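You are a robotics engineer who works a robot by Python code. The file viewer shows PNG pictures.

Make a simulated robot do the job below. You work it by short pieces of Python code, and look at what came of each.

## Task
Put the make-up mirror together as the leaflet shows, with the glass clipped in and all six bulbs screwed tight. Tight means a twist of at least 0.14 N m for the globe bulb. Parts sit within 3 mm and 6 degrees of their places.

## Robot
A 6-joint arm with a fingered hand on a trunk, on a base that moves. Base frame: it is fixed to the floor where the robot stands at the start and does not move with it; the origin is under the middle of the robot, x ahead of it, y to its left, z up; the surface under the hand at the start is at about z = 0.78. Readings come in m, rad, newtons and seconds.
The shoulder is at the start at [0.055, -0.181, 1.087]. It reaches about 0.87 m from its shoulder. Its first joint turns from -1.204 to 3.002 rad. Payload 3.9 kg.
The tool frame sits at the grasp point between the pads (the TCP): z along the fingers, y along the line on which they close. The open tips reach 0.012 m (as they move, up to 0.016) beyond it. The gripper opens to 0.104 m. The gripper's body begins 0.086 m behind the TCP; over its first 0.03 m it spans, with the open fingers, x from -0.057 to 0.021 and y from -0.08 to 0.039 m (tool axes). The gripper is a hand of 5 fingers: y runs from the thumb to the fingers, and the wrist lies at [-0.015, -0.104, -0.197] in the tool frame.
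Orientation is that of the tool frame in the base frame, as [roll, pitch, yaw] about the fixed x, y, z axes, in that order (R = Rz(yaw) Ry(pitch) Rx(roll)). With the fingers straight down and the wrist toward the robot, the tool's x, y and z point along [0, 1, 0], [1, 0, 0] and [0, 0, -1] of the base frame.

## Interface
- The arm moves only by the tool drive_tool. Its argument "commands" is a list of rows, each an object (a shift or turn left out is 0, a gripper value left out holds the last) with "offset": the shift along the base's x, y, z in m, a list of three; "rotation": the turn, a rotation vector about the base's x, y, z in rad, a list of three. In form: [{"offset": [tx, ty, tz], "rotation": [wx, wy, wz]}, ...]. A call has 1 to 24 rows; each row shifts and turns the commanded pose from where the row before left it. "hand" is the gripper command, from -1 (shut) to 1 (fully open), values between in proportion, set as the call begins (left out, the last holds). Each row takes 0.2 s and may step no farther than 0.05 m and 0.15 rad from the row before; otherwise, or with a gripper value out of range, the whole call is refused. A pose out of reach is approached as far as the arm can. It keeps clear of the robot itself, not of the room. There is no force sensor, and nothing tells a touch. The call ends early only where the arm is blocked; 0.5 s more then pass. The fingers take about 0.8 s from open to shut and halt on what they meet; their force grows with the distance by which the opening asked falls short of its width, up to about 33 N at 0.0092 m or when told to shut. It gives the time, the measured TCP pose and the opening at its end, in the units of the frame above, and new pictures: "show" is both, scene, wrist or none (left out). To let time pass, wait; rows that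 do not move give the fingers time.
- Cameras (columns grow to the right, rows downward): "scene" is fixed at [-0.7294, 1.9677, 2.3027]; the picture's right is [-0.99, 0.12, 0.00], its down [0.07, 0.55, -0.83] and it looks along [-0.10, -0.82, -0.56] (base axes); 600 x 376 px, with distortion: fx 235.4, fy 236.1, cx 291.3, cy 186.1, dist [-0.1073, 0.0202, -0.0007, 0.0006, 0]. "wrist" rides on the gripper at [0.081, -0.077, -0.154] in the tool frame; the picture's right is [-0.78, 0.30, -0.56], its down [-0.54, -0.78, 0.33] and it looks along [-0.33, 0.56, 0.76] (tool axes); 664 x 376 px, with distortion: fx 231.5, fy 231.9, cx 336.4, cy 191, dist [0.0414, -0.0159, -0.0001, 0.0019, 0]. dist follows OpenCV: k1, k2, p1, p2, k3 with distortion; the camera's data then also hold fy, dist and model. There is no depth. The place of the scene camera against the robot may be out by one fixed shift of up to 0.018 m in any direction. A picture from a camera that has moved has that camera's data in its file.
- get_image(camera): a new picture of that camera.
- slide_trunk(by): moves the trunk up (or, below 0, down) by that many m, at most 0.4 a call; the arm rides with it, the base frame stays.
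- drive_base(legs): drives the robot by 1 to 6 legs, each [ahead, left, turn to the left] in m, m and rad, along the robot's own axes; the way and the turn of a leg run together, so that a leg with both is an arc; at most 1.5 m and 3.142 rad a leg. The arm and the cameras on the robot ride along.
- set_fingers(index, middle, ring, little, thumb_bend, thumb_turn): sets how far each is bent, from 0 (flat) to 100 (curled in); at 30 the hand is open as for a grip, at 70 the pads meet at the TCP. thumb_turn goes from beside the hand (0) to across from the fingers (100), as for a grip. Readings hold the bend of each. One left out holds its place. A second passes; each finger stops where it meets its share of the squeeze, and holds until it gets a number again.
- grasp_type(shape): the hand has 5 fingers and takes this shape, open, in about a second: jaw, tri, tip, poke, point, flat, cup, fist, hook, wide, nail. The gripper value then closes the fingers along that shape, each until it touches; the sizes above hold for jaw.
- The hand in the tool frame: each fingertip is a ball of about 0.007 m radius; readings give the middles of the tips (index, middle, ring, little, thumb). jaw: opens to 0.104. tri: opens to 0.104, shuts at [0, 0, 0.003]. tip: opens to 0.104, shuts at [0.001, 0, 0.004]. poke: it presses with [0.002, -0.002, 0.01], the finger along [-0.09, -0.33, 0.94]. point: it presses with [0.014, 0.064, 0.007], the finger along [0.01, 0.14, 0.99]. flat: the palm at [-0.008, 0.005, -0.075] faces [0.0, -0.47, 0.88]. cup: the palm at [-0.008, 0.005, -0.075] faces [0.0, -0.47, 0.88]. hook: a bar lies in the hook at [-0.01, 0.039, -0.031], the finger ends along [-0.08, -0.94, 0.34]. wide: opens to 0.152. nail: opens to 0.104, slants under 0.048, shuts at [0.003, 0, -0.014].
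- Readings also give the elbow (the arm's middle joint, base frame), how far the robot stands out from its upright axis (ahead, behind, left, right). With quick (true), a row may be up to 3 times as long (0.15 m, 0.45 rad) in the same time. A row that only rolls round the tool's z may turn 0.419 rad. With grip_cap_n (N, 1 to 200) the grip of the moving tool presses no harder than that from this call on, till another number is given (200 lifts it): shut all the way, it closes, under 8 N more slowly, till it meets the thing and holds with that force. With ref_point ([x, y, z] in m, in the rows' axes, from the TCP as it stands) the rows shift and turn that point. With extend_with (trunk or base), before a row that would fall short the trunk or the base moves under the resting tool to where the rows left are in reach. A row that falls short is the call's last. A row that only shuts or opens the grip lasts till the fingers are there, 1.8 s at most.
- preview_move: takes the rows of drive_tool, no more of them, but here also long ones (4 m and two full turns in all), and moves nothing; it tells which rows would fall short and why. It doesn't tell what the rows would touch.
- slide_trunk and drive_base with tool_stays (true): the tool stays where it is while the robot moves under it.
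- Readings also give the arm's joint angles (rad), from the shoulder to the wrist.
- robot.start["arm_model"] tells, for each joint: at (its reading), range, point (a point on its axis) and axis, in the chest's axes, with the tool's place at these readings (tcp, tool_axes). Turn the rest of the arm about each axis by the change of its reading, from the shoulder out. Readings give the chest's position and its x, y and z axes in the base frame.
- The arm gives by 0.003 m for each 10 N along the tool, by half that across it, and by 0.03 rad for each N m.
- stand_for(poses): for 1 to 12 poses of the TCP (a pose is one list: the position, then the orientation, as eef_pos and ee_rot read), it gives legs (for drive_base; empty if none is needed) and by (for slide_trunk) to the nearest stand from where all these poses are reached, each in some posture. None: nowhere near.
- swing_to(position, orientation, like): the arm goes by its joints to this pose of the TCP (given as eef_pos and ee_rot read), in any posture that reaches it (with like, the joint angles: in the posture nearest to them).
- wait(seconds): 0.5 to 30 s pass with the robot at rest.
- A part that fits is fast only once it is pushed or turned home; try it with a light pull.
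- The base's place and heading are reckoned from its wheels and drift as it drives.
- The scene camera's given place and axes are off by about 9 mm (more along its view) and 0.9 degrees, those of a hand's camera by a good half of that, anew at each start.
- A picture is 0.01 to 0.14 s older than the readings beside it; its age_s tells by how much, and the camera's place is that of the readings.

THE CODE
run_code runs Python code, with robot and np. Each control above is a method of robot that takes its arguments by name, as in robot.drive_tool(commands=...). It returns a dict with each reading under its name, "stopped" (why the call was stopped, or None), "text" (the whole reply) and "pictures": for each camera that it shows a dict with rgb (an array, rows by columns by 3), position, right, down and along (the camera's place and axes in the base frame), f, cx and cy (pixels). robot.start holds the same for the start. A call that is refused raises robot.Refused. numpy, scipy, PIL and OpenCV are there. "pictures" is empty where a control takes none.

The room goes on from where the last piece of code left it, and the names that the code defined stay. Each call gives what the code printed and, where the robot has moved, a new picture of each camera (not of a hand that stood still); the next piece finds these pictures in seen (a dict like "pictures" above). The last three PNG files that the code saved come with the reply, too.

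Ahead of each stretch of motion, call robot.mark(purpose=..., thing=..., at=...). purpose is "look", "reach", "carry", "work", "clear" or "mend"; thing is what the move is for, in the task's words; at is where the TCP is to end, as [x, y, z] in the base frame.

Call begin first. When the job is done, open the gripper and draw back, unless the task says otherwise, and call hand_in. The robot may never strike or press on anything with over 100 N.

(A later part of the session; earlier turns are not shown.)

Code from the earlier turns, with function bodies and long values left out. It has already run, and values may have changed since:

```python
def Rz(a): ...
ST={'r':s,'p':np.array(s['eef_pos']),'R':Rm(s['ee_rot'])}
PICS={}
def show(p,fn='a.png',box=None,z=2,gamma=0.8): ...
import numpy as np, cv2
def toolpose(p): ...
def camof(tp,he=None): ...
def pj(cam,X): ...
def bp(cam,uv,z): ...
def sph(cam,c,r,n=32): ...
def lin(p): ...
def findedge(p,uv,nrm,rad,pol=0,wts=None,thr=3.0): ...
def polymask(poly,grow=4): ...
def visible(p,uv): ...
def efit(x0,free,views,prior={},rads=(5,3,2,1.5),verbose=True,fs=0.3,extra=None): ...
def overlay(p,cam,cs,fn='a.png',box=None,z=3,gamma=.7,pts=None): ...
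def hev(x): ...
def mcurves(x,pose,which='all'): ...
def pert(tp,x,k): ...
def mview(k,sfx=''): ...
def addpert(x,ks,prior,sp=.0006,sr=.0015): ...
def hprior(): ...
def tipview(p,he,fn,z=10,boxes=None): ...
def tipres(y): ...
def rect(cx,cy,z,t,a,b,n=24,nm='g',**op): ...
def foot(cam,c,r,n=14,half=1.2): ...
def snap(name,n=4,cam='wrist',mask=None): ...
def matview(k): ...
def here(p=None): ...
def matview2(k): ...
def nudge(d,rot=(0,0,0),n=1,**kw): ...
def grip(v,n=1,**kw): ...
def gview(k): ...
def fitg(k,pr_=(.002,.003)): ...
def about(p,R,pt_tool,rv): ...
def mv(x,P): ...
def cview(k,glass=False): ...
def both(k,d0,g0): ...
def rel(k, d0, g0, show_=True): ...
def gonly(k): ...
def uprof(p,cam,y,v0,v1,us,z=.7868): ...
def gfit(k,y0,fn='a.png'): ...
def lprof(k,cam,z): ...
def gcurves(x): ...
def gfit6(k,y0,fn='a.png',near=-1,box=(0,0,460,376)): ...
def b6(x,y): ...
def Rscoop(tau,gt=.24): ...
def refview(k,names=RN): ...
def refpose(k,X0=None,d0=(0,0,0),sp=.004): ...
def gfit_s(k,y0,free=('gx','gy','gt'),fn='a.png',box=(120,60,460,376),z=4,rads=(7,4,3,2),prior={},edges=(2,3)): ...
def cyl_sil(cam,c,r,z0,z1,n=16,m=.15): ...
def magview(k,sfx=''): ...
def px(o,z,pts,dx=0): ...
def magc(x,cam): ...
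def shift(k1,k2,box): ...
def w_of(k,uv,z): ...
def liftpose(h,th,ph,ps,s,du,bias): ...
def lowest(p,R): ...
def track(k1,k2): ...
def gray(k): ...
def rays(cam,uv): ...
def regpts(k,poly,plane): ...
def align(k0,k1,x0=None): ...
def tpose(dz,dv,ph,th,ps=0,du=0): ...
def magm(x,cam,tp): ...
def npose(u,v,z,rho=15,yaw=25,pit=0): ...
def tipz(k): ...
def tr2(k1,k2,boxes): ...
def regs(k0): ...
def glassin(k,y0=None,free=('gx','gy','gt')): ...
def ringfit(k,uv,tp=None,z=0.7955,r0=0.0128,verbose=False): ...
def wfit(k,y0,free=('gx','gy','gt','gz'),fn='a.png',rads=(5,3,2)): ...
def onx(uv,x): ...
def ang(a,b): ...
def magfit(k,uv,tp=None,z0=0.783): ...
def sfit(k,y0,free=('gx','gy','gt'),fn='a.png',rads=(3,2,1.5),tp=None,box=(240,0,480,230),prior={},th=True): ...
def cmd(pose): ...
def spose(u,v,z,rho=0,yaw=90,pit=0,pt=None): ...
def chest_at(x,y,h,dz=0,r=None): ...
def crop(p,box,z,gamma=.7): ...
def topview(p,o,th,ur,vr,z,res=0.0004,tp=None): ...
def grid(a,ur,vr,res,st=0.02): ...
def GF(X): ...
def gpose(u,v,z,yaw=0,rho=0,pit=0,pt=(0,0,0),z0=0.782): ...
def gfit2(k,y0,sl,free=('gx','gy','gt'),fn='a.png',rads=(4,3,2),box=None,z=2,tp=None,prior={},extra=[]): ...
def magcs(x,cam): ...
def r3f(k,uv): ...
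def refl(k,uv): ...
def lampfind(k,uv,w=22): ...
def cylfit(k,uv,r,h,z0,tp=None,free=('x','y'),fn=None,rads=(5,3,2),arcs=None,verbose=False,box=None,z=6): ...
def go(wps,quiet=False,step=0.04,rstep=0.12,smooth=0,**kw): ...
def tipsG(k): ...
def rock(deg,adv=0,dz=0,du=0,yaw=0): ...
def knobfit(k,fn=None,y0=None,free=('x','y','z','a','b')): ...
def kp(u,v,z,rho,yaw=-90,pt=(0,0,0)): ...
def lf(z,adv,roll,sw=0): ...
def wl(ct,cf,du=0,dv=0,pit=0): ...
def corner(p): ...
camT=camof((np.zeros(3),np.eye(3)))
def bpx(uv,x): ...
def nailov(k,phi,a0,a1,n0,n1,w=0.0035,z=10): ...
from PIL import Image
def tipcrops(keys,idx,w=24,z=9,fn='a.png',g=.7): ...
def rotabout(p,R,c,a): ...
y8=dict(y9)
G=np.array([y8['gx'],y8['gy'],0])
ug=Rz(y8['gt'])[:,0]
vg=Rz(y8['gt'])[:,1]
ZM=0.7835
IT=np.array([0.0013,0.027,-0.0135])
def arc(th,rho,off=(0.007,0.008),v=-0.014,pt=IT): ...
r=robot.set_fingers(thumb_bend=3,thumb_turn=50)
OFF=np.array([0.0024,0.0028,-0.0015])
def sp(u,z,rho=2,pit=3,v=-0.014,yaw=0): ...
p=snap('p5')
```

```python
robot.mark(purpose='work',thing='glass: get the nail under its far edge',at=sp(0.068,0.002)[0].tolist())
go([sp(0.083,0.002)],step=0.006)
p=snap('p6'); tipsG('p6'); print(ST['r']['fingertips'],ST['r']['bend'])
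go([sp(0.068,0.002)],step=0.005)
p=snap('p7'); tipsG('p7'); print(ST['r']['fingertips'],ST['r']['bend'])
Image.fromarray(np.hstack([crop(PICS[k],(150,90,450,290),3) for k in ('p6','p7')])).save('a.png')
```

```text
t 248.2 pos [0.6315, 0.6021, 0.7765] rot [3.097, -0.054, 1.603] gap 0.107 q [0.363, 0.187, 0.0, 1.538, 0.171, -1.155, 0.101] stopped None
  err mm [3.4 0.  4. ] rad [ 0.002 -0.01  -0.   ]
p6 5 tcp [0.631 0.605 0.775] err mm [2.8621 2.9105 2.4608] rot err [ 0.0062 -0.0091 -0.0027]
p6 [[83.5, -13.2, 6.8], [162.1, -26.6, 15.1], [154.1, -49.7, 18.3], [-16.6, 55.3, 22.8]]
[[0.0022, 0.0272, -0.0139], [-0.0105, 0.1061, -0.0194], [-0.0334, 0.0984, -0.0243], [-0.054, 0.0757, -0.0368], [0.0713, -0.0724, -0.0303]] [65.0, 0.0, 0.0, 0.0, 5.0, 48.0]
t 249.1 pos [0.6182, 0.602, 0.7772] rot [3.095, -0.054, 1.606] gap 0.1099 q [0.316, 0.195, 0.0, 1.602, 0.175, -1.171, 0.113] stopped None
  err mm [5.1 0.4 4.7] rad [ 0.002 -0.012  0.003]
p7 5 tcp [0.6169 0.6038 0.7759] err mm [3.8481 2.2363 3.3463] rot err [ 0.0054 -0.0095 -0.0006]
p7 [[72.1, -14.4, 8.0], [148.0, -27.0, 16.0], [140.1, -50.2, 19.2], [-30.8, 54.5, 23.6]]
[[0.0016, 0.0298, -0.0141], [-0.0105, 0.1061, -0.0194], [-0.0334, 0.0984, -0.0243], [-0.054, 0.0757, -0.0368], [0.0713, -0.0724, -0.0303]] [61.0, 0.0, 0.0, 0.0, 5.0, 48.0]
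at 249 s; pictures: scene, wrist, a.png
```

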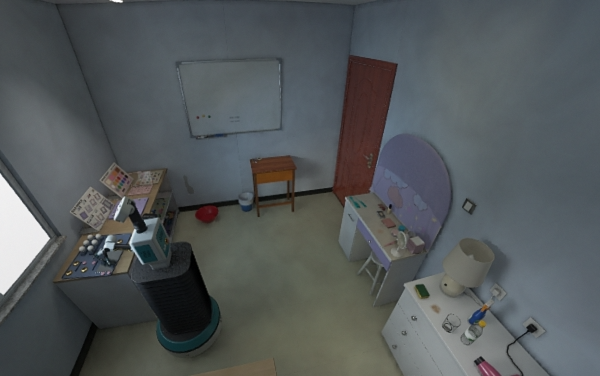

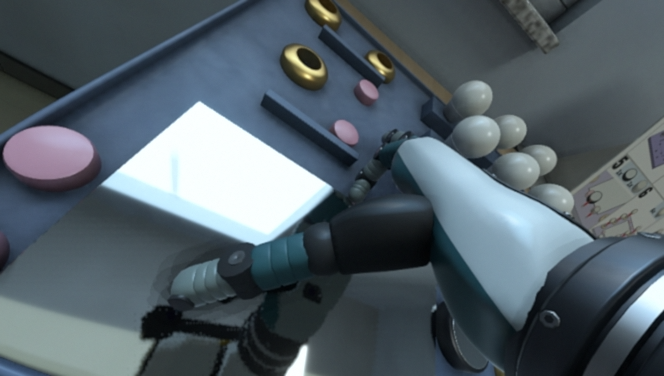

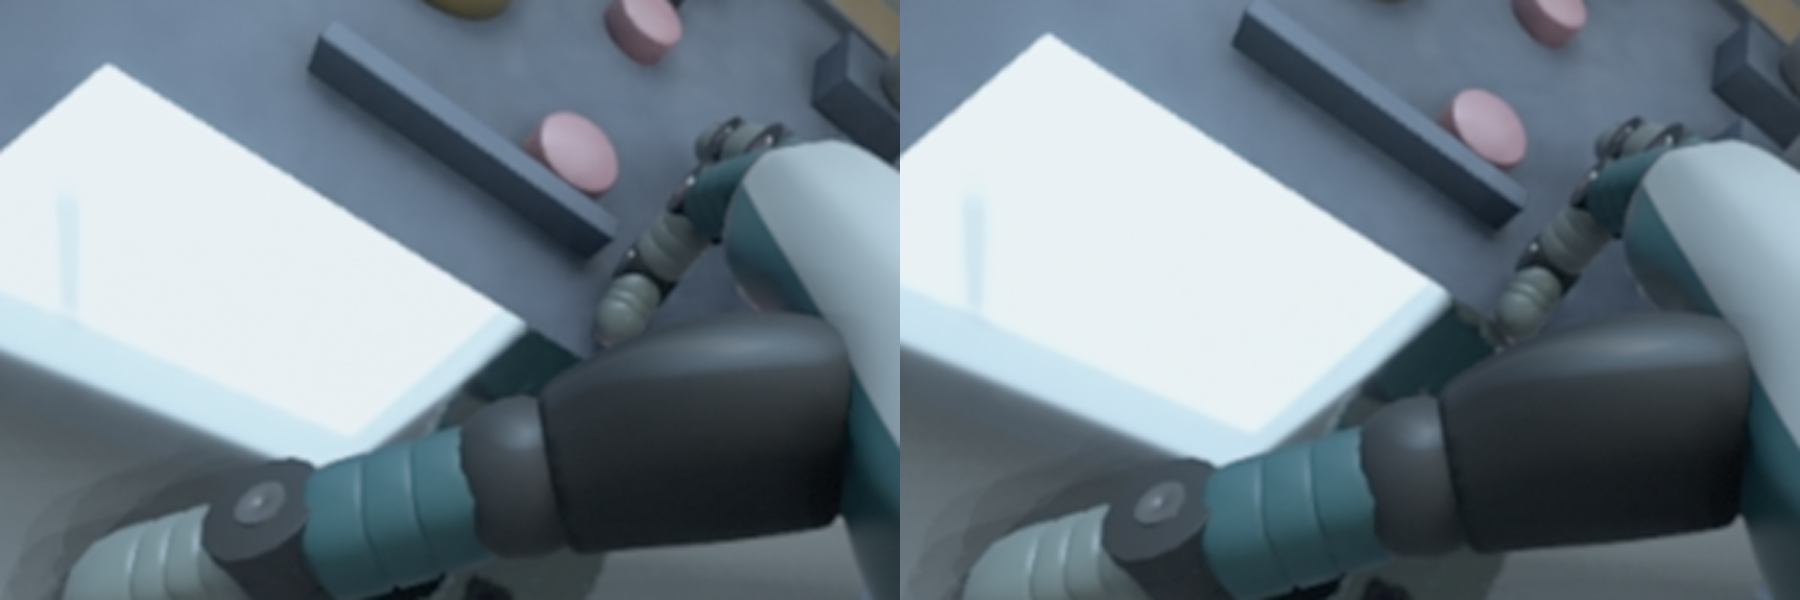

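```python
from scipy.ndimage import map_coordinates
def edge_pts(p,a,b,n=25,rad=5,ch=None):
    im=p['rgb'].mean(2) if ch is None else p['rgb'][...,ch]
    a=np.array(a,float);b=np.array(b,float); t=(b-a)/np.linalg.norm(b-a); nn=np.array([-t[1],t[0]]); s=np.arange(-rad,rad+.01,.1); out=[]
    for f in np.linspace(0,1,n):
        c=a+(b-a)*f; prof=0
        for d in (-1,0,1):
            q=c+d*t+s[:,None]*nn; prof=prof+map_coordinates(im,[q[:,1],q[:,0]],order=3,mode='nearest')
        g=np.abs(np.gradient(prof)); i=g.argmax(); lo,hi=max(0,i-10),min(len(s),i+11); w=g[lo:hi]**2
        out.append(c+nn*(s[lo:hi]@w/w.sum()))
    return np.array(out)
def lineG(k,a,b,z,rad=5):
    p=PICS[k]; cam=camof(toolpose(p)); uv=edge_pts(p,a,b,rad=rad); X=GF(bp(cam,uv,z)); return X
def reflline(k,a,b):
    p=PICS[k]; cam=camof(toolpose(p)); uv=edge_pts(p,a,b); d=rays(cam,uv)@Rz(y8['gt']); d/=np.linalg.norm(d,axis=1)[:,None]
    n=np.linalg.svd(d)[2][-1]; c=GF(cam[0]); c[2]-=y8['gz']
    # elevation of the plane in the u-z cut, camera place
    return c,np.degrees(np.arctan2(abs(n[0]),abs(n[2]))),np.degrees(np.arctan2(n[1],n[0]))
for k,fe,rf,rd in (('p4',((190,150),(285,205)),((135,208),(240,246)),((246,146),(318,194))),('p5',((192,121),(312,195)),((112,190),(240,236)),((254,118),(338,176))),('p6',((192,114),(318,194)),((110,190),(240,238)),((256,116),(340,174))),('p7',((205,104),(326,183)),((110,190),(240,238)),((264,106),(344,163)))):
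    X=lineG(k,*fe,y8['gz']); f=np.polyfit(X[:,1],X[:,0],1)
    Y=lineG(k,*rd,ZM,rad=3); g=np.polyfit(Y[:,1],Y[:,0],1)
    c,el,az=reflline(k,*rf)
    print(k,'far edge u@v=-14',round(np.polyval(f,-.014)*1000,1),round(f[0],3),'ridge',round(np.polyval(g,0.03)*1000,1),round(g[0],3),'cam',(c*1000).round(1),'elev',round(el,2),round(az,1))
```

```text
p4 far edge u@v=-14 68.6 0.001 ridge 99.8 0.015 cam [-27.9  64.8 179.4] elev 74.71 -175.9
p5 far edge u@v=-14 70.8 0.001 ridge 102.2 0.025 cam [-26.3  54.4 148.3] elev 74.36 4.1
p6 far edge u@v=-14 68.6 0.004 ridge 99.4 0.049 cam [-29.   55.4 140.8] elev 74.21 4.0
p7 far edge u@v=-14 67.7 0.001 ridge 99.3 0.01 cam [-43.2  54.7 141.6] elev 73.83 -175.9
at 249 s; pictures: none, as the robot has not moved
```

```python
go([sp(0.062,-0.004)],step=0.005)
p=snap('p8'); tipsG('p8'); print(ST['r']['fingertips'][0],ST['r']['bend'])
go([sp(0.062,0.006),sp(0.060,0.016)],step=0.004)
p=snap('p9'); tipsG('p9'); print(ST['r']['fingertips'][0],ST['r']['bend'])
Image.fromarray(np.hstack([crop(PICS[k],(100,70,450,290),2.5) for k in ('p8','p9')])).save('a.png')
```

```text
t 249.8 pos [0.613, 0.6012, 0.7747] rot [3.082, -0.056, 1.606] gap 0.1122 q [0.297, 0.195, 0.0, 1.618, 0.171, -1.155, 0.117] stopped None
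  err mm [ 5.9 -0.2  8.2] rad [ 0.004 -0.025  0.002]
p8 5 tcp [0.6144 0.6037 0.7739] err mm [7.3409 2.3008 7.3979] rot err [ 0.0053 -0.0237 -0.0007]
p8 [[73.7, -15.5, 7.8], [145.2, -27.1, 15.5], [137.2, -50.2, 18.7], [-33.7, 54.5, 20.6]]
[0.0007, 0.0342, -0.0152] [59.0, 0.0, 0.0, 0.0, 5.0, 48.0]
t 251.4 pos [0.6044, 0.6032, 0.7853] rot [3.104, -0.054, 1.602] gap 0.1106 q [0.288, 0.201, 0.0, 1.677, 0.175, -1.227, 0.129] stopped None
  err mm [-0.7  1.9 -1.2] rad [ 0.002 -0.003 -0.001]
p9 5 tcp [0.6038 0.6039 0.7848] err mm [-1.3342  2.5835 -1.6761] rot err [ 0.0052 -0.0009 -0.0027]
p9 [[60.0, -14.7, 15.3], [135.1, -26.7, 24.1], [127.1, -49.8, 27.4], [-43.5, 55.1, 33.2]]
[0.0008, 0.0307, -0.0127] [61.0, 0.0, 0.0, 0.0, 5.0, 48.0]
at 251 s; pictures: scene, wrist, a.png
```

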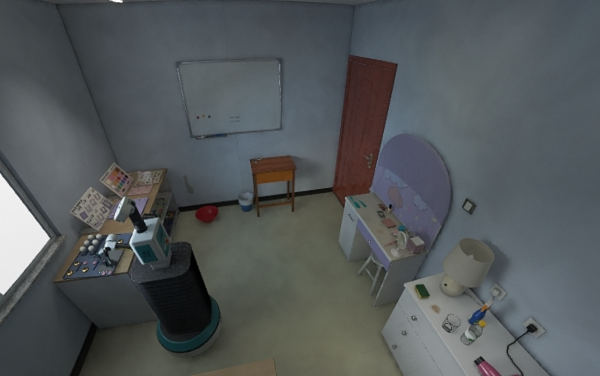

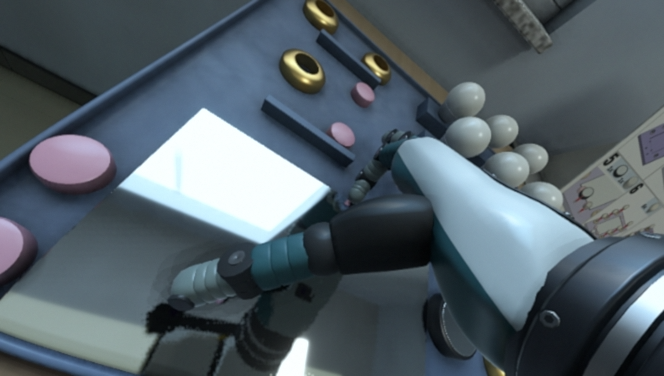

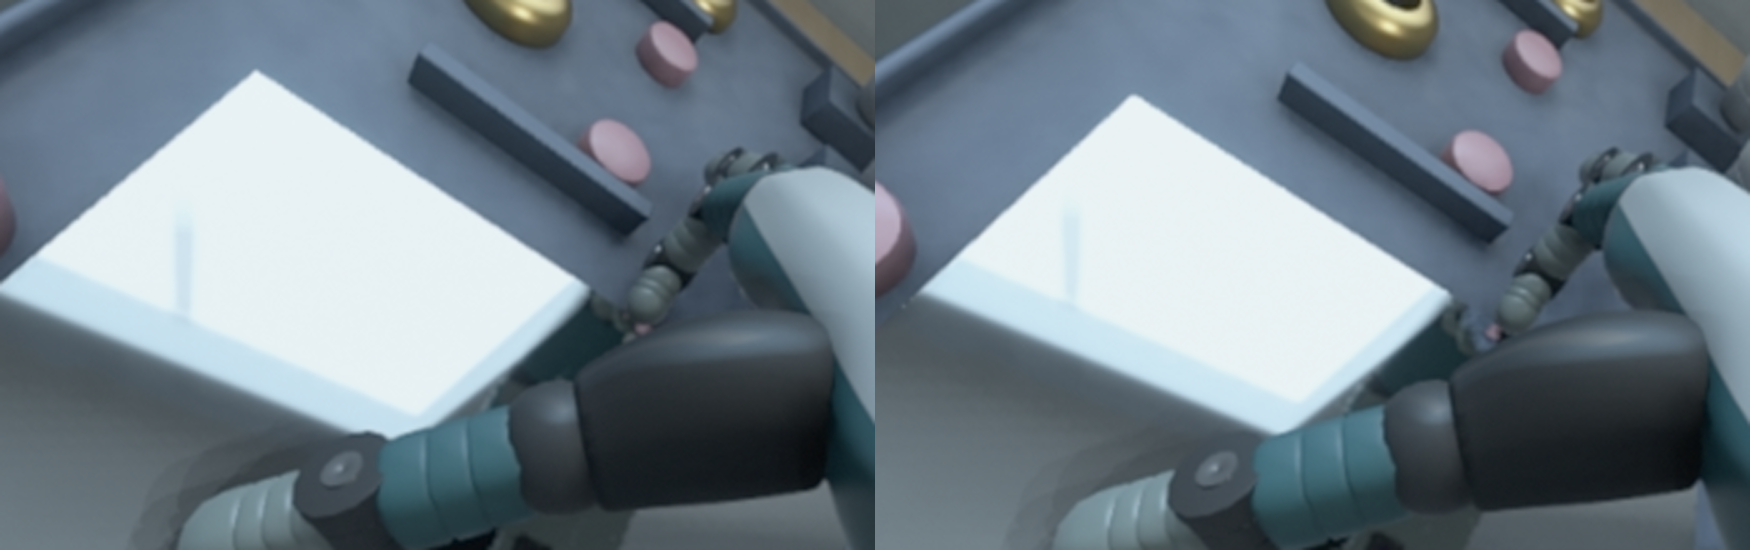

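```python
def autoline(k,A,B,z,rad=4):
    p=PICS[k]; cam=camof(toolpose(p)); f=lambda q:G+q[0]*ug+q[1]*vg+[0,0,z]
    a,b=pj(cam,np.array([f(A),f(B)])); X=lineG(k,a,b,z,rad); return np.polyfit(X[:,1],X[:,0],1)
for k in ('p5','p6','p7','p8','p9'):
    f=autoline(k,(0.068,0.105),(0.068,0.012),y8['gz'],6); t,R=toolpose(PICS[k]); T=GF(np.array(PICS[k]['r']['fingertips'][0])@R.T+t)
    l=None
    print(k,'edge',round(np.polyval(f,-.014)*1000,1),round(f[0],3),'tip-edge',round((T[0]-np.polyval(f,T[1]))*1000,1),'h',round((T[2]-ZM)*1000,1))
ims=[]
for k in ('p6','p7','p8','p9'):
    a=PICS[k]['rgb'][165:220,325:385]; a=np.clip(a/150,0,1)**.8*255; ims.append(cv2.resize(a.astype(np.uint8),None,fx=14,fy=14,interpolation=cv2.INTER_CUBIC))
Image.fromarray(np.vstack([np.hstack(ims[:2]),np.hstack(ims[2:])])).save('a.png')
```

```text
p5 edge 70.8 0.001 tip-edge 15.2 h 12.0
p6 edge 68.7 0.004 tip-edge 14.9 h 6.7
p7 edge 67.7 0.002 tip-edge 4.4 h 7.8
p8 edge 67.5 0.001 tip-edge 6.2 h 7.6
p9 edge 65.5 0.004 tip-edge -5.5 h 15.2
at 251 s; pictures: a.png
```

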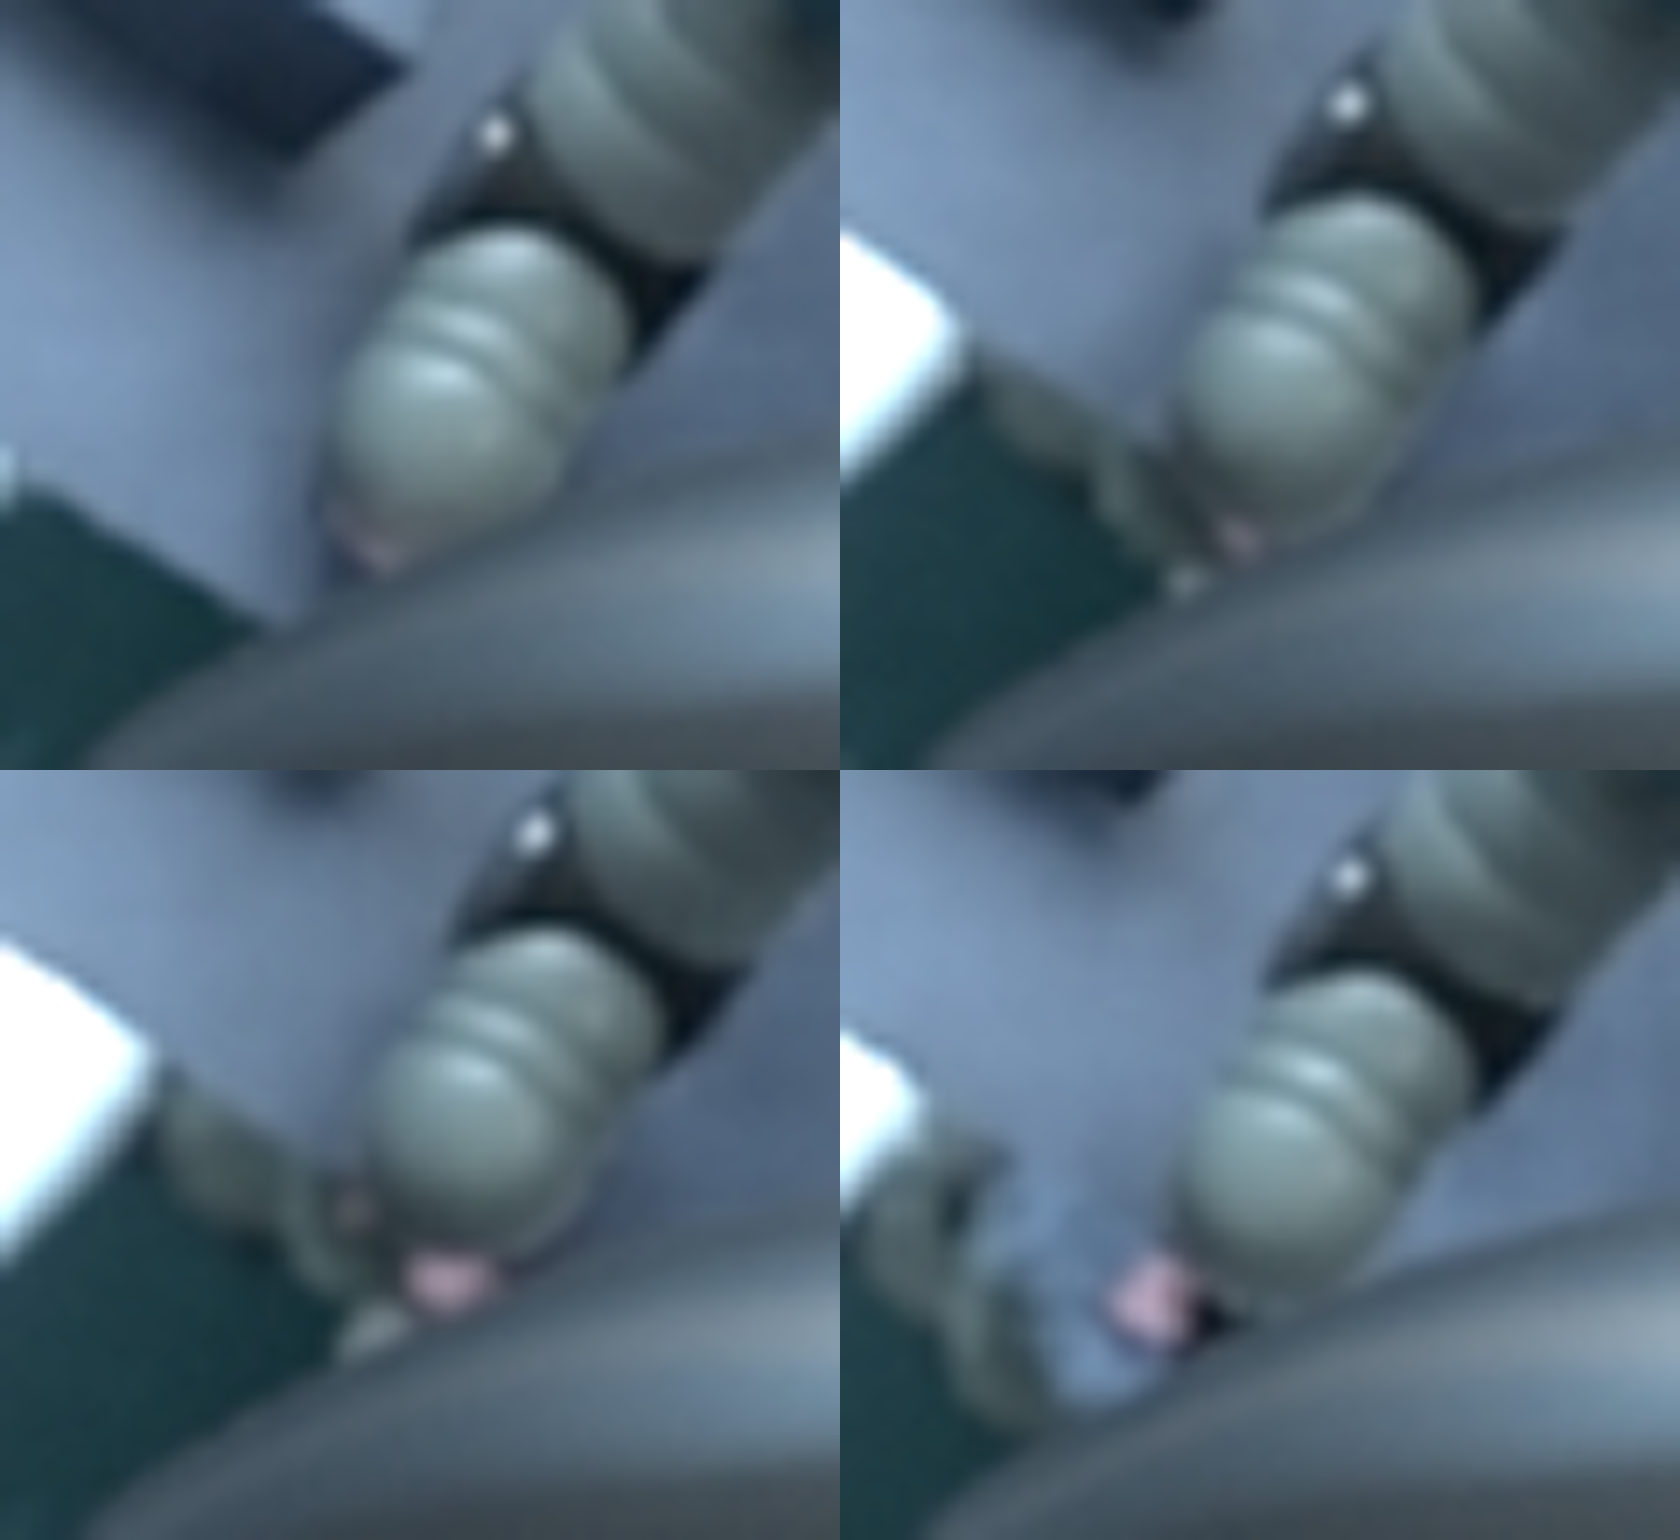

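```python
for k in ['s4','s5','s6','s7','s8','s9','s10','n71','n72','n8','n9','f1','f2','f3','f4','f5','f6','f8','h1','h2','h3','h4','h5','h6','h7','g11','g12','g13','g14','g15','g16','w2','w3','w4','w5','w6','w7','m3','m4','m5','m6','m7','m9','m10','m11']:
    p=PICS[k]; t,R=toolpose(p); F=np.array(p['r']['fingertips']); T=F@R.T+t
    print(k,'h',((T[[0,1,2,4],2]-0.7838)*1000).round(1),'roll(finger side up)',round(np.degrees(np.arcsin(R[2,1])),1),'pit',round(np.degrees(np.arcsin(R[2,0])),1),'idx',(F[0]*1000).round(1),'yaw',round(np.degrees(np.arctan2(R[1,1],R[0,1]))))
```

```text
s4 h [ 7.4  7.9 74.5 34.2] roll(finger side up) -31.4 pit -0.0 idx [ 9.1 25.1  3.9] yaw -76
s5 h [ 7.3  7.8 74.4 34. ] roll(finger side up) -31.3 pit -0.0 idx [ 9.1 25.1  3.9] yaw -76
s6 h [ 7.4  7.5 72.6 32.2] roll(finger side up) -31.2 pit 0.0 idx [ 9.6 21.9  3.6] yaw -76
s7 h [ 6.2  6.  74.  33.2] roll(finger side up) -30.7 pit 0.2 idx [ 8.6 25.3  4.7] yaw -76
s8 h [ 7.   7.9 74.7 34.1] roll(finger side up) -30.9 pit 0.2 idx [ 8.6 25.3  4.7] yaw -76
s9 h [ 8.1  7.3 74.1 33.3] roll(finger side up) -30.6 pit 0.3 idx [ 8.6 23.9  3.5] yaw -76
s10 h [13.9 14.5 81.1 40.8] roll(finger side up) -31.4 pit -0.0 idx [ 7.6 25.2  4. ] yaw -76
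n71 h [ 7.7 47.2 55.9 23.5] roll(finger side up) -15.1 pit -0.1 idx [  1.3  27.  -13.5] yaw -55
n72 h [ 6.4 45.9 54.6 22.1] roll(finger side up) -15.0 pit -0.0 idx [  1.3  27.  -13.5] yaw -54
n8 h [ 6.5 47.1 55.8 23.2] roll(finger side up) -14.8 pit -0.0 idx [  1.4  29.7 -13. ] yaw -55
n9 h [ 6.4 45.7 54.4 21.9] roll(finger side up) -15.0 pit -0.0 idx [  2.   27.1 -13.7] yaw -55
f1 h [42.  46.1 56.1 91.8] roll(finger side up) 0.4 pit 0.4 idx [ 7.2 70.3 -3.5] yaw 85
f2 h [11.4 14.1 33.5 73.1] roll(finger side up) -5.3 pit 0.4 idx [ 7.2 70.3 -3.5] yaw 85
f3 h [ 4.7  9.1 28.6 67.8] roll(finger side up) -5.1 pit 0.3 idx [ 6.4 70.3 -1.5] yaw 85
f4 h [ 3.6  6.4 25.9 64.7] roll(finger side up) -5.1 pit 0.1 idx [ 8.2 71.4 -3.4] yaw 85
f5 h [ 0.8  5.3 23.7 62.4] roll(finger side up) -5.5 pit -0.0 idx [ 9.  73.4 -3.5] yaw 85
f6 h [12.   7.5 21.4 60.9] roll(finger side up) 2.2 pit 2.2 idx [11.6 72.1 -4.4] yaw 85
f8 h [14.   6.7 20.6 59.9] roll(finger side up) 2.2 pit 2.1 idx [ 8.4 77.6 -7.1] yaw 85
h1 h [14.5 13.4 33.2 71.1] roll(finger side up) -2.2 pit 0.4 idx [ 7.  69.9 -2.5] yaw 102
h2 h [ 4.5  6.1 23.2 59.9] roll(finger side up) -2.0 pit -0.1 idx [ 7.  69.9 -2.5] yaw 102
h3 h [ 3.5  6.4 25.  62.2] roll(finger side up) -3.6 pit -0.3 idx [ 7.  67.5 -1.9] yaw 101
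h4 h [ 4.6  6.1 24.3 61.7] roll(finger side up) -4.0 pit -0.3 idx [ 7.9 72.9 -4.6] yaw 101
h5 h [ 5.   6.7 25.1 62.6] roll(finger side up) -4.2 pit -0.3 idx [ 2.7 74.2 -4.6] yaw 102
h6 h [ 5.5  6.6 25.7 64.6] roll(finger side up) -5.9 pit -0.0 idx [16.9 77.1 -7.2] yaw 101
h7 h [13.   6.6 24.8 60.7] roll(finger side up) -0.9 pit -0.2 idx [ 9.7 79.4 -8.2] yaw 101
g11 h [ 7.2  8.1 14.7 27.3] roll(finger side up) -6.1 pit -6.9 idx [  5.5  83.4 -13.5] yaw 6
g12 h [20.9 20.4 25.1 21.9] roll(finger side up) -0.1 pit -0.3 idx [  6.2  78.8 -10. ] yaw 14
g13 h [ 8.6  8.  12.8 11. ] roll(finger side up) -0.2 pit -0.2 idx [  6.2  78.8 -10. ] yaw 14
g14 h [22.9 22.3 27.  22.7] roll(finger side up) 0.5 pit 0.1 idx [  6.2  78.8 -10. ] yaw 14
g15 h [5.2 5.4 9.5 5.5] roll(finger side up) 0.8 pit -0.2 idx [  6.2  78.8 -10. ] yaw 14
g16 h [5.4 6.2 6.8 3.9] roll(finger side up) 0.8 pit -0.3 idx [ 6.  71.9 -6.3] yaw 14
w2 h [ 9.6 10.4 13.9 11. ] roll(finger side up) -0.2 pit -2.6 idx [ 5.9 73.9 -6.6] yaw 9
w3 h [5.8 5.9 8.7 3. ] roll(finger side up) 0.9 pit -2.8 idx [ 5.7 74.6 -7.8] yaw 9
w4 h [4.5 6.  4.6 5.9] roll(finger side up) -0.9 pit -3.0 idx [ 5.5 76.4 -8.4] yaw 9
w5 h [4.5 7.  5.1 5.7] roll(finger side up) -0.8 pit -3.4 idx [ 5.5 76.4 -8.4] yaw 9
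w6 h [4.8 6.8 5.3 5.3] roll(finger side up) -0.5 pit -3.4 idx [ 5.5 76.4 -8.4] yaw 9
w7 h [ 8.6  8.2 10.9  8.3] roll(finger side up) -0.5 pit -2.5 idx [ 5.8 69.6 -6. ] yaw 10
m3 h [ 8.6  8.1 12.3  9. ] roll(finger side up) -0.2 pit -3.2 idx [ 6.7 75.6 -9.3] yaw 14
m4 h [10.9  8.1 10.2  9.7] roll(finger side up) -0.0 pit 4.2 idx [ 6.7 75.6 -9.3] yaw 13
m5 h [4.9 6.  5.  3.2] roll(finger side up) 1.3 pit 3.5 idx [ 5.9 73.1 -5.9] yaw 13
m6 h [28.8 28.7 30.1  4.8] roll(finger side up) 10.7 pit 4.0 idx [ 6.1 68.8 -3.9] yaw 13
m7 h [18.3 15.4 17.9  8.5] roll(finger side up) 4.6 pit 4.3 idx [ 6.2 66.5 -2.6] yaw 14
m9 h [8.6 6.7 8.8 9. ] roll(finger side up) -0.0 pit 4.2 idx [ 6.  74.  -7.8] yaw 13
m10 h [7.4 6.  6.5 3.6] roll(finger side up) 1.9 pit 3.4 idx [ 6.2 72.1 -7. ] yaw 13
m11 h [ 8.2  6.9  7.8 37.8] roll(finger side up) -13.3 pit 3.7 idx [ 6.7 70.1 -5.7] yaw 13
at 251 s; pictures: none, as the robot has not moved
```

```python
G=G-0.0035*ug; y8['gx'],y8['gy']=G[0],G[1]
IU=np.array([0.007,0.048,0.004]); OFF=np.array([0.002,0.0025,-0.001])
def su(u,z,rho=0,pit=0,v=-0.005,yaw=0):
    p,R=gpose(u,v,z,yaw,rho,pit,IU,ZM); return p-OFF,R
robot.mark(purpose='mend',thing='glass: set the index upright at its far edge',at=su(0.078,0.018)[0].tolist())
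go([su(0.080,0.018)],step=0.015)
for i in range(2):
    r=robot.set_fingers(index=38); ST['r']=r; print(r['bend'],r['fingertips'])
    if r['bend'][0]<41: break
p=snap('q1'); tipsG('q1'); show(p,z=3,gamma=.6,box=(150,60,500,300))
```

```text
t 252.2 pos [0.6019, 0.6052, 0.806] rot [3.141, -0.003, 1.601] gap 0.1106 q [0.325, 0.168, 0.0, 1.71, 0.105, -1.335, 0.108] stopped None
  err mm [ 1.5  1.2 -0.5] rad [ 0.003 -0.    -0.002]
[62.0, 0.0, 0.0, 0.0, 5.0, 48.0] [[0.0071, 0.0247, -0.004], [-0.0105, 0.1061, -0.0194], [-0.0334, 0.0984, -0.0243], [-0.054, 0.0757, -0.0368], [0.0713, -0.0724, -0.0303]]
[47.0, 0.0, 0.0, 0.0, 5.0, 48.0] [[0.006, 0.0383, 0.0032], [-0.0105, 0.1061, -0.0194], [-0.0334, 0.0984, -0.0243], [-0.054, 0.0757, -0.0368], [0.0713, -0.0724, -0.0303]]
q1 5 tcp [0.6022 0.6063 0.8048] err mm [ 1.7384  2.2701 -1.6972] rot err [ 0.0064  0.0009 -0.0027]
q1 [[70.0, -6.3, 18.3], [137.8, -23.1, 40.7], [130.1, -46.0, 45.5], [-40.5, 59.1, 52.3]]
at 255 s; pictures: scene, wrist, a.png
```

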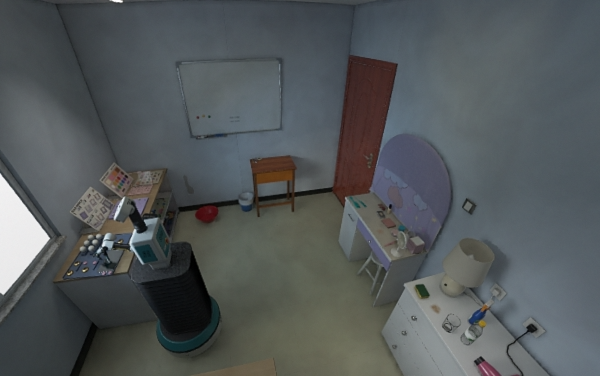

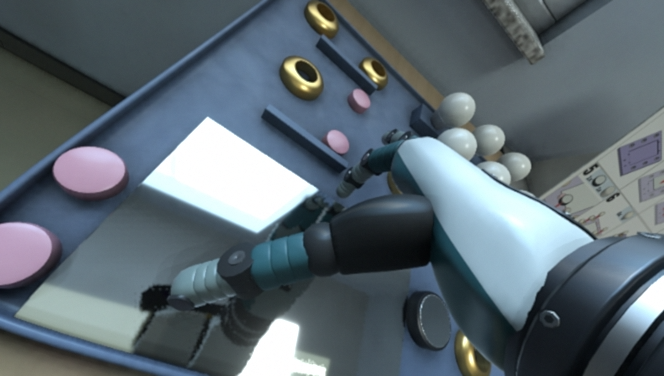

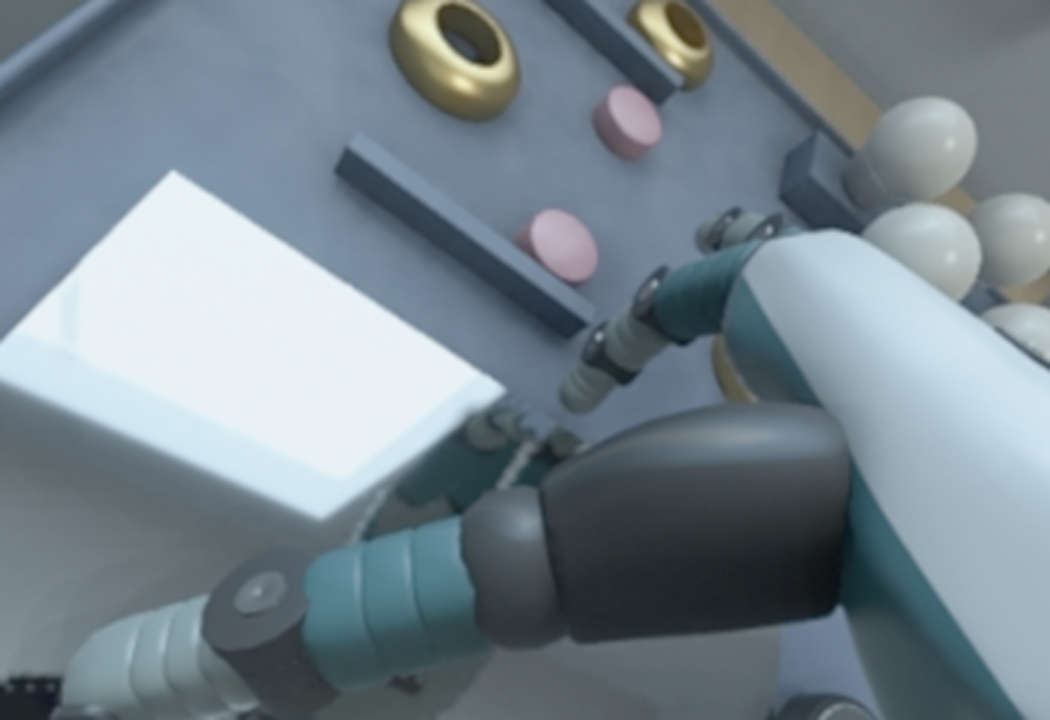

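```python
r=robot.set_fingers(index=36); ST['r']=r; print(r['bend'],r['fingertips'])
p=snap('q2'); tipsG('q2')
ims=[]
for k in ('p7','q1','q2'):
    a=PICS[k]['rgb'][135:210,325:405]; a=np.clip(a/200,0,1)**.7*255; a=cv2.resize(a.astype(np.uint8),None,fx=8,fy=8,interpolation=cv2.INTER_CUBIC).copy()
    uv=pj(camT,np.array(PICS[k]['r']['fingertips'])[:1])[0]; cv2.circle(a,(int((uv[0]-325+.5)*8),int((uv[1]-135+.5)*8)),3,(255,0,0),-1); ims.append(a)
Image.fromarray(np.hstack(ims)).save('a.png')
```

```text
[36.0, 0.0, 0.0, 0.0, 5.0, 48.0] [[0.0061, 0.0508, 0.0035], [-0.0105, 0.1061, -0.0194], [-0.0334, 0.0984, -0.0243], [-0.054, 0.0757, -0.0368], [0.0713, -0.0724, -0.0303]]
q2 5 tcp [0.6022 0.6063 0.8048] err mm [ 1.7468  2.2684 -1.6921] rot err [ 0.0064  0.0008 -0.0027]
q2 [[82.6, -6.2, 18.0], [137.8, -23.1, 40.7], [130.1, -46.0, 45.5], [-40.4, 59.1, 52.3]]
at 256 s; pictures: scene, wrist, a.png
```

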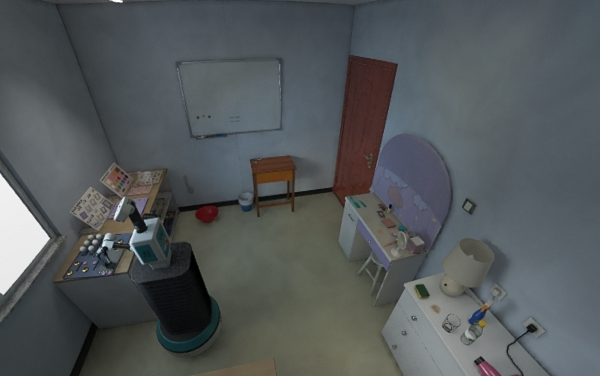

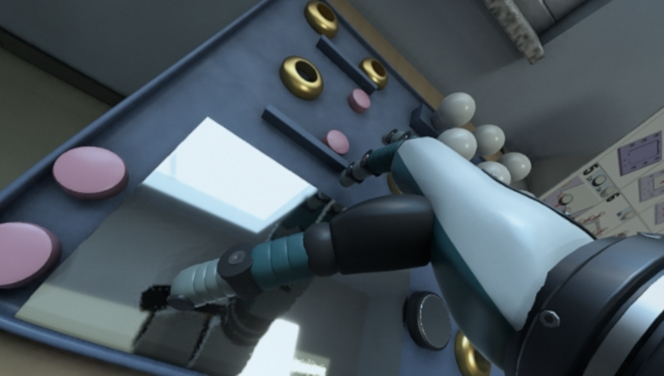

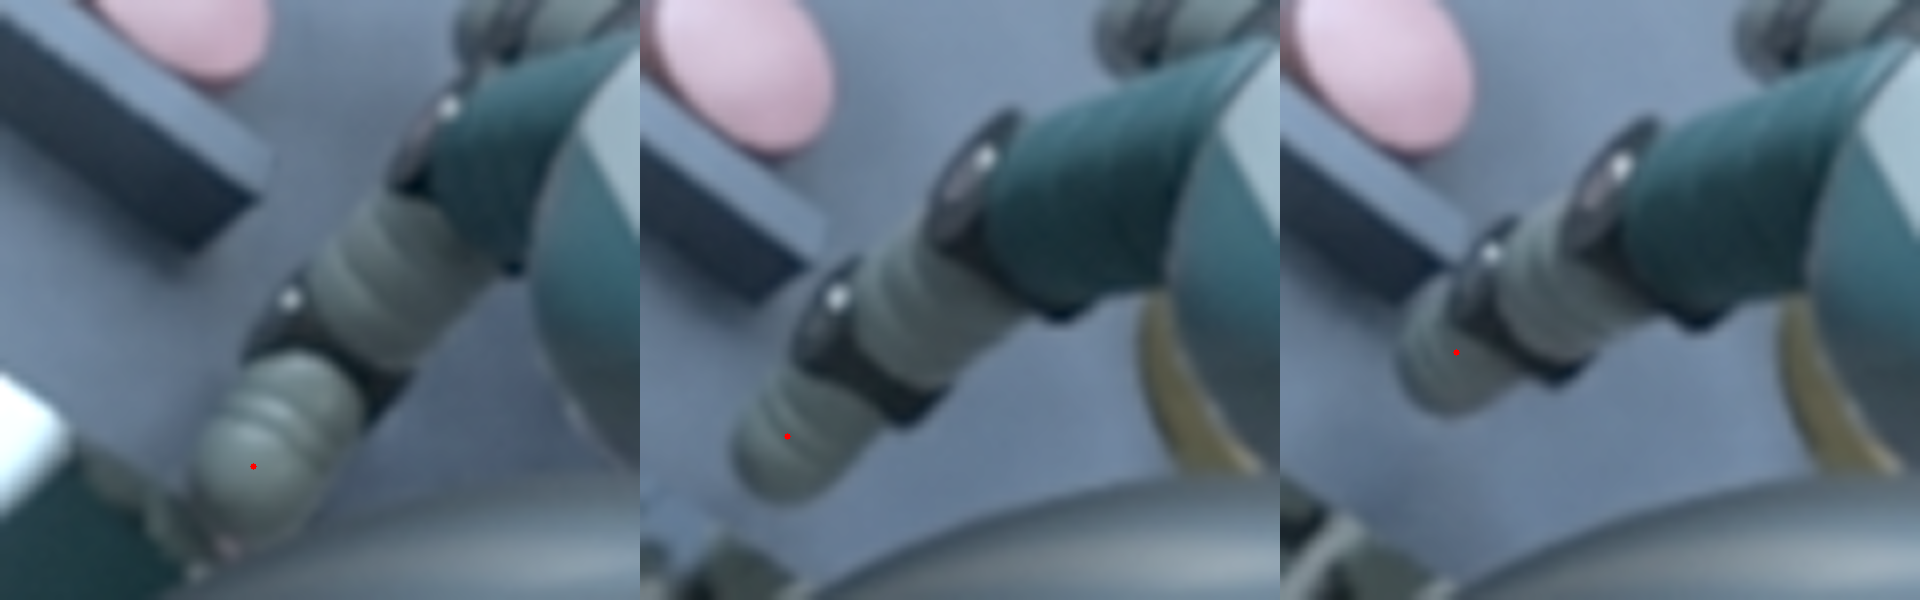

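```python
IU=np.array([0.0061,0.0508,0.0035])
def rep(k,ue=0.07):
    f=autoline(k,(ue,0.105),(ue,0.02),y8['gz'],6); t,R=toolpose(PICS[k]); F=np.array(PICS[k]['r']['fingertips']); T=GF(F[0]@R.T+t)
    print(k,'edge',round(np.polyval(f,T[1])*1000,1),round(f[0],3),'tip-edge',round((T[0]-np.polyval(f,T[1]))*1000,1),'h',round((T[2]-ZM)*1000,1),'idx',(F[0]*1000).round(1),'roll',round(np.degrees(np.arcsin(R[2,1])),1))
rep('q2')
robot.mark(purpose='work',thing='glass: lift its far edge with the index pad',at=su(0.072,-0.010)[0].tolist())
go([su(0.0775,0.009),su(0.075,0.004),su(0.072,-0.010)],step=0.006)
p=snap('q3'); rep('q3'); show(p,z=4,gamma=.6,box=(200,90,450,260))
```

```text
q2 edge 65.2 -0.005 tip-edge 17.4 h 17.8 idx [ 6.1 50.8  3.5] roll -0.0
t 257.4 pos [0.592, 0.6055, 0.79] rot [3.095, -0.005, 1.603] gap 0.1309 q [0.262, 0.169, 0.0, 1.719, 0.103, -1.241, 0.115] stopped None
  err mm [ 2.4  0.9 12. ] rad [ 0.006 -0.046  0.   ]
q3 5 tcp [0.592  0.608  0.7882] err mm [ 2.3695  3.4372 10.1761] rot err [ 0.0111 -0.044  -0.0024]
q3 edge 62.9 0.014 tip-edge 12.8 h 4.6 idx [ 6.2 54.   2.5] roll 2.5
at 257 s; pictures: scene, wrist, a.png
```

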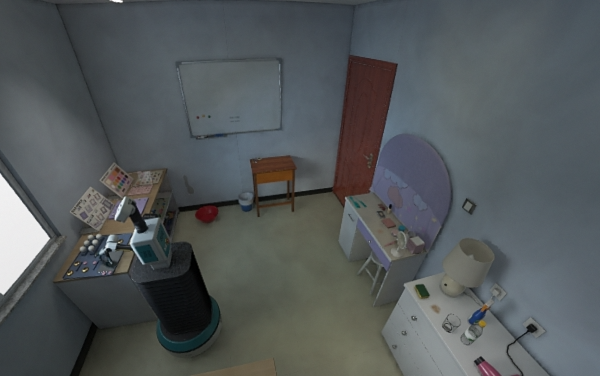

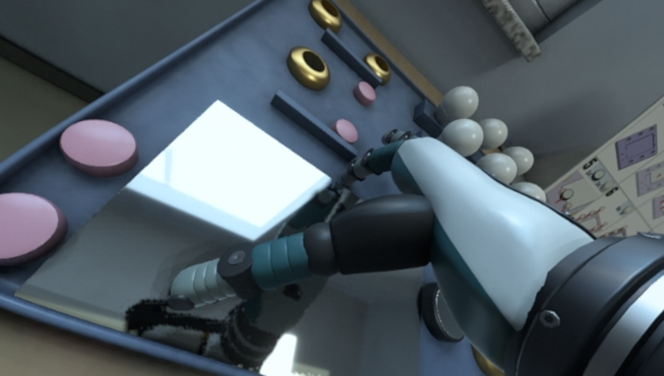

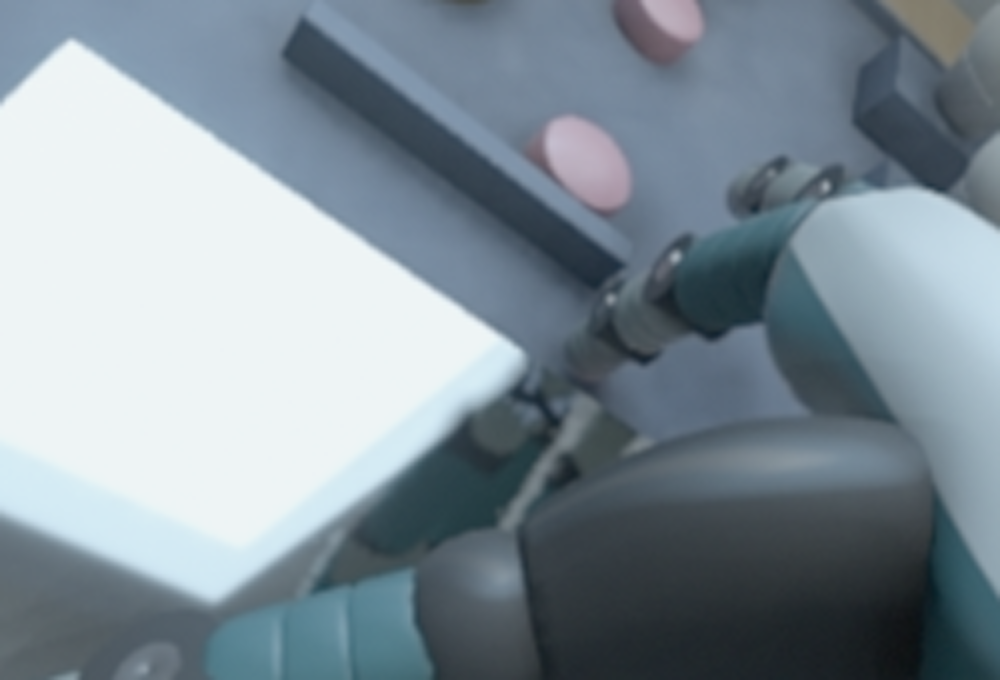

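```python
def qfit(k,y0,fn='a.png',free=('gx','gy','gt','gz')):
    return gfit2(k,y0,[(0,slice(0,60)),(1,slice(0,60)),(2,slice(0,60)),(3,slice(0,60))],free=free,fn=fn,rads=(6,4,3,2),z=3,box=(0,60,480,376))
g=gcurves(y8)[0]
for i in range(4): print(i,GF(g[i][1][[0,-1]]).round(3).tolist())
```

```text
0 [[0.064, 0.115, 0.787], [-0.064, 0.115, 0.787]]
1 [[-0.07, 0.106, 0.787], [-0.07, -0.106, 0.787]]
2 [[-0.064, -0.115, 0.787], [0.064, -0.115, 0.787]]
3 [[0.07, -0.106, 0.787], [0.07, 0.106, 0.787]]
at 257 s; pictures: none, as the robot has not moved
```

```python
def qfit(k,y0,fn='a.png',free=('gx','gy','gt','gz'),rads=(6,4,3,2)):
    y=gfit2(k,y0,[(0,slice(0,58)),(2,slice(2,26)),(3,slice(34,60))],free=free,fn=fn,rads=rads,z=3,box=(0,60,480,376))
    print({a:round(float(y[a]),4) for a in free}); return y
y0=dict(y8); y0['gx']-=0.005
ya=qfit('q2',y0,fn='b.png'); y0['gx']-=0.002
yb=qfit('q3',y0)
```

```text
n 91 med|r| 0.096 rms 0.457
  gx=564.84(0.19) gy=615.51(0.07) gt=39.42(1.26) gz=787.52(0.19)
[[87.8, -5.1, 13.8], [142.9, -22.4, 36.6], [135.0, -45.3, 41.3], [-34.7, 61.2, 48.1]]
{'gx': 0.5648, 'gy': 0.6155, 'gt': 0.0394, 'gz': 0.7875}
n 98 med|r| 0.067 rms 0.273
  gx=563.86(0.18) gy=617.23(0.05) gt=39.06(1.24) gz=785.75(0.12)
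[[81.9, -4.6, 2.4], [132.8, -22.0, 26.4], [124.6, -44.9, 30.7], [-45.0, 61.8, 30.3]]
{'gx': 0.5639, 'gy': 0.6172, 'gt': 0.0391, 'gz': 0.7857}
at 257 s; pictures: b.png, a.png
```

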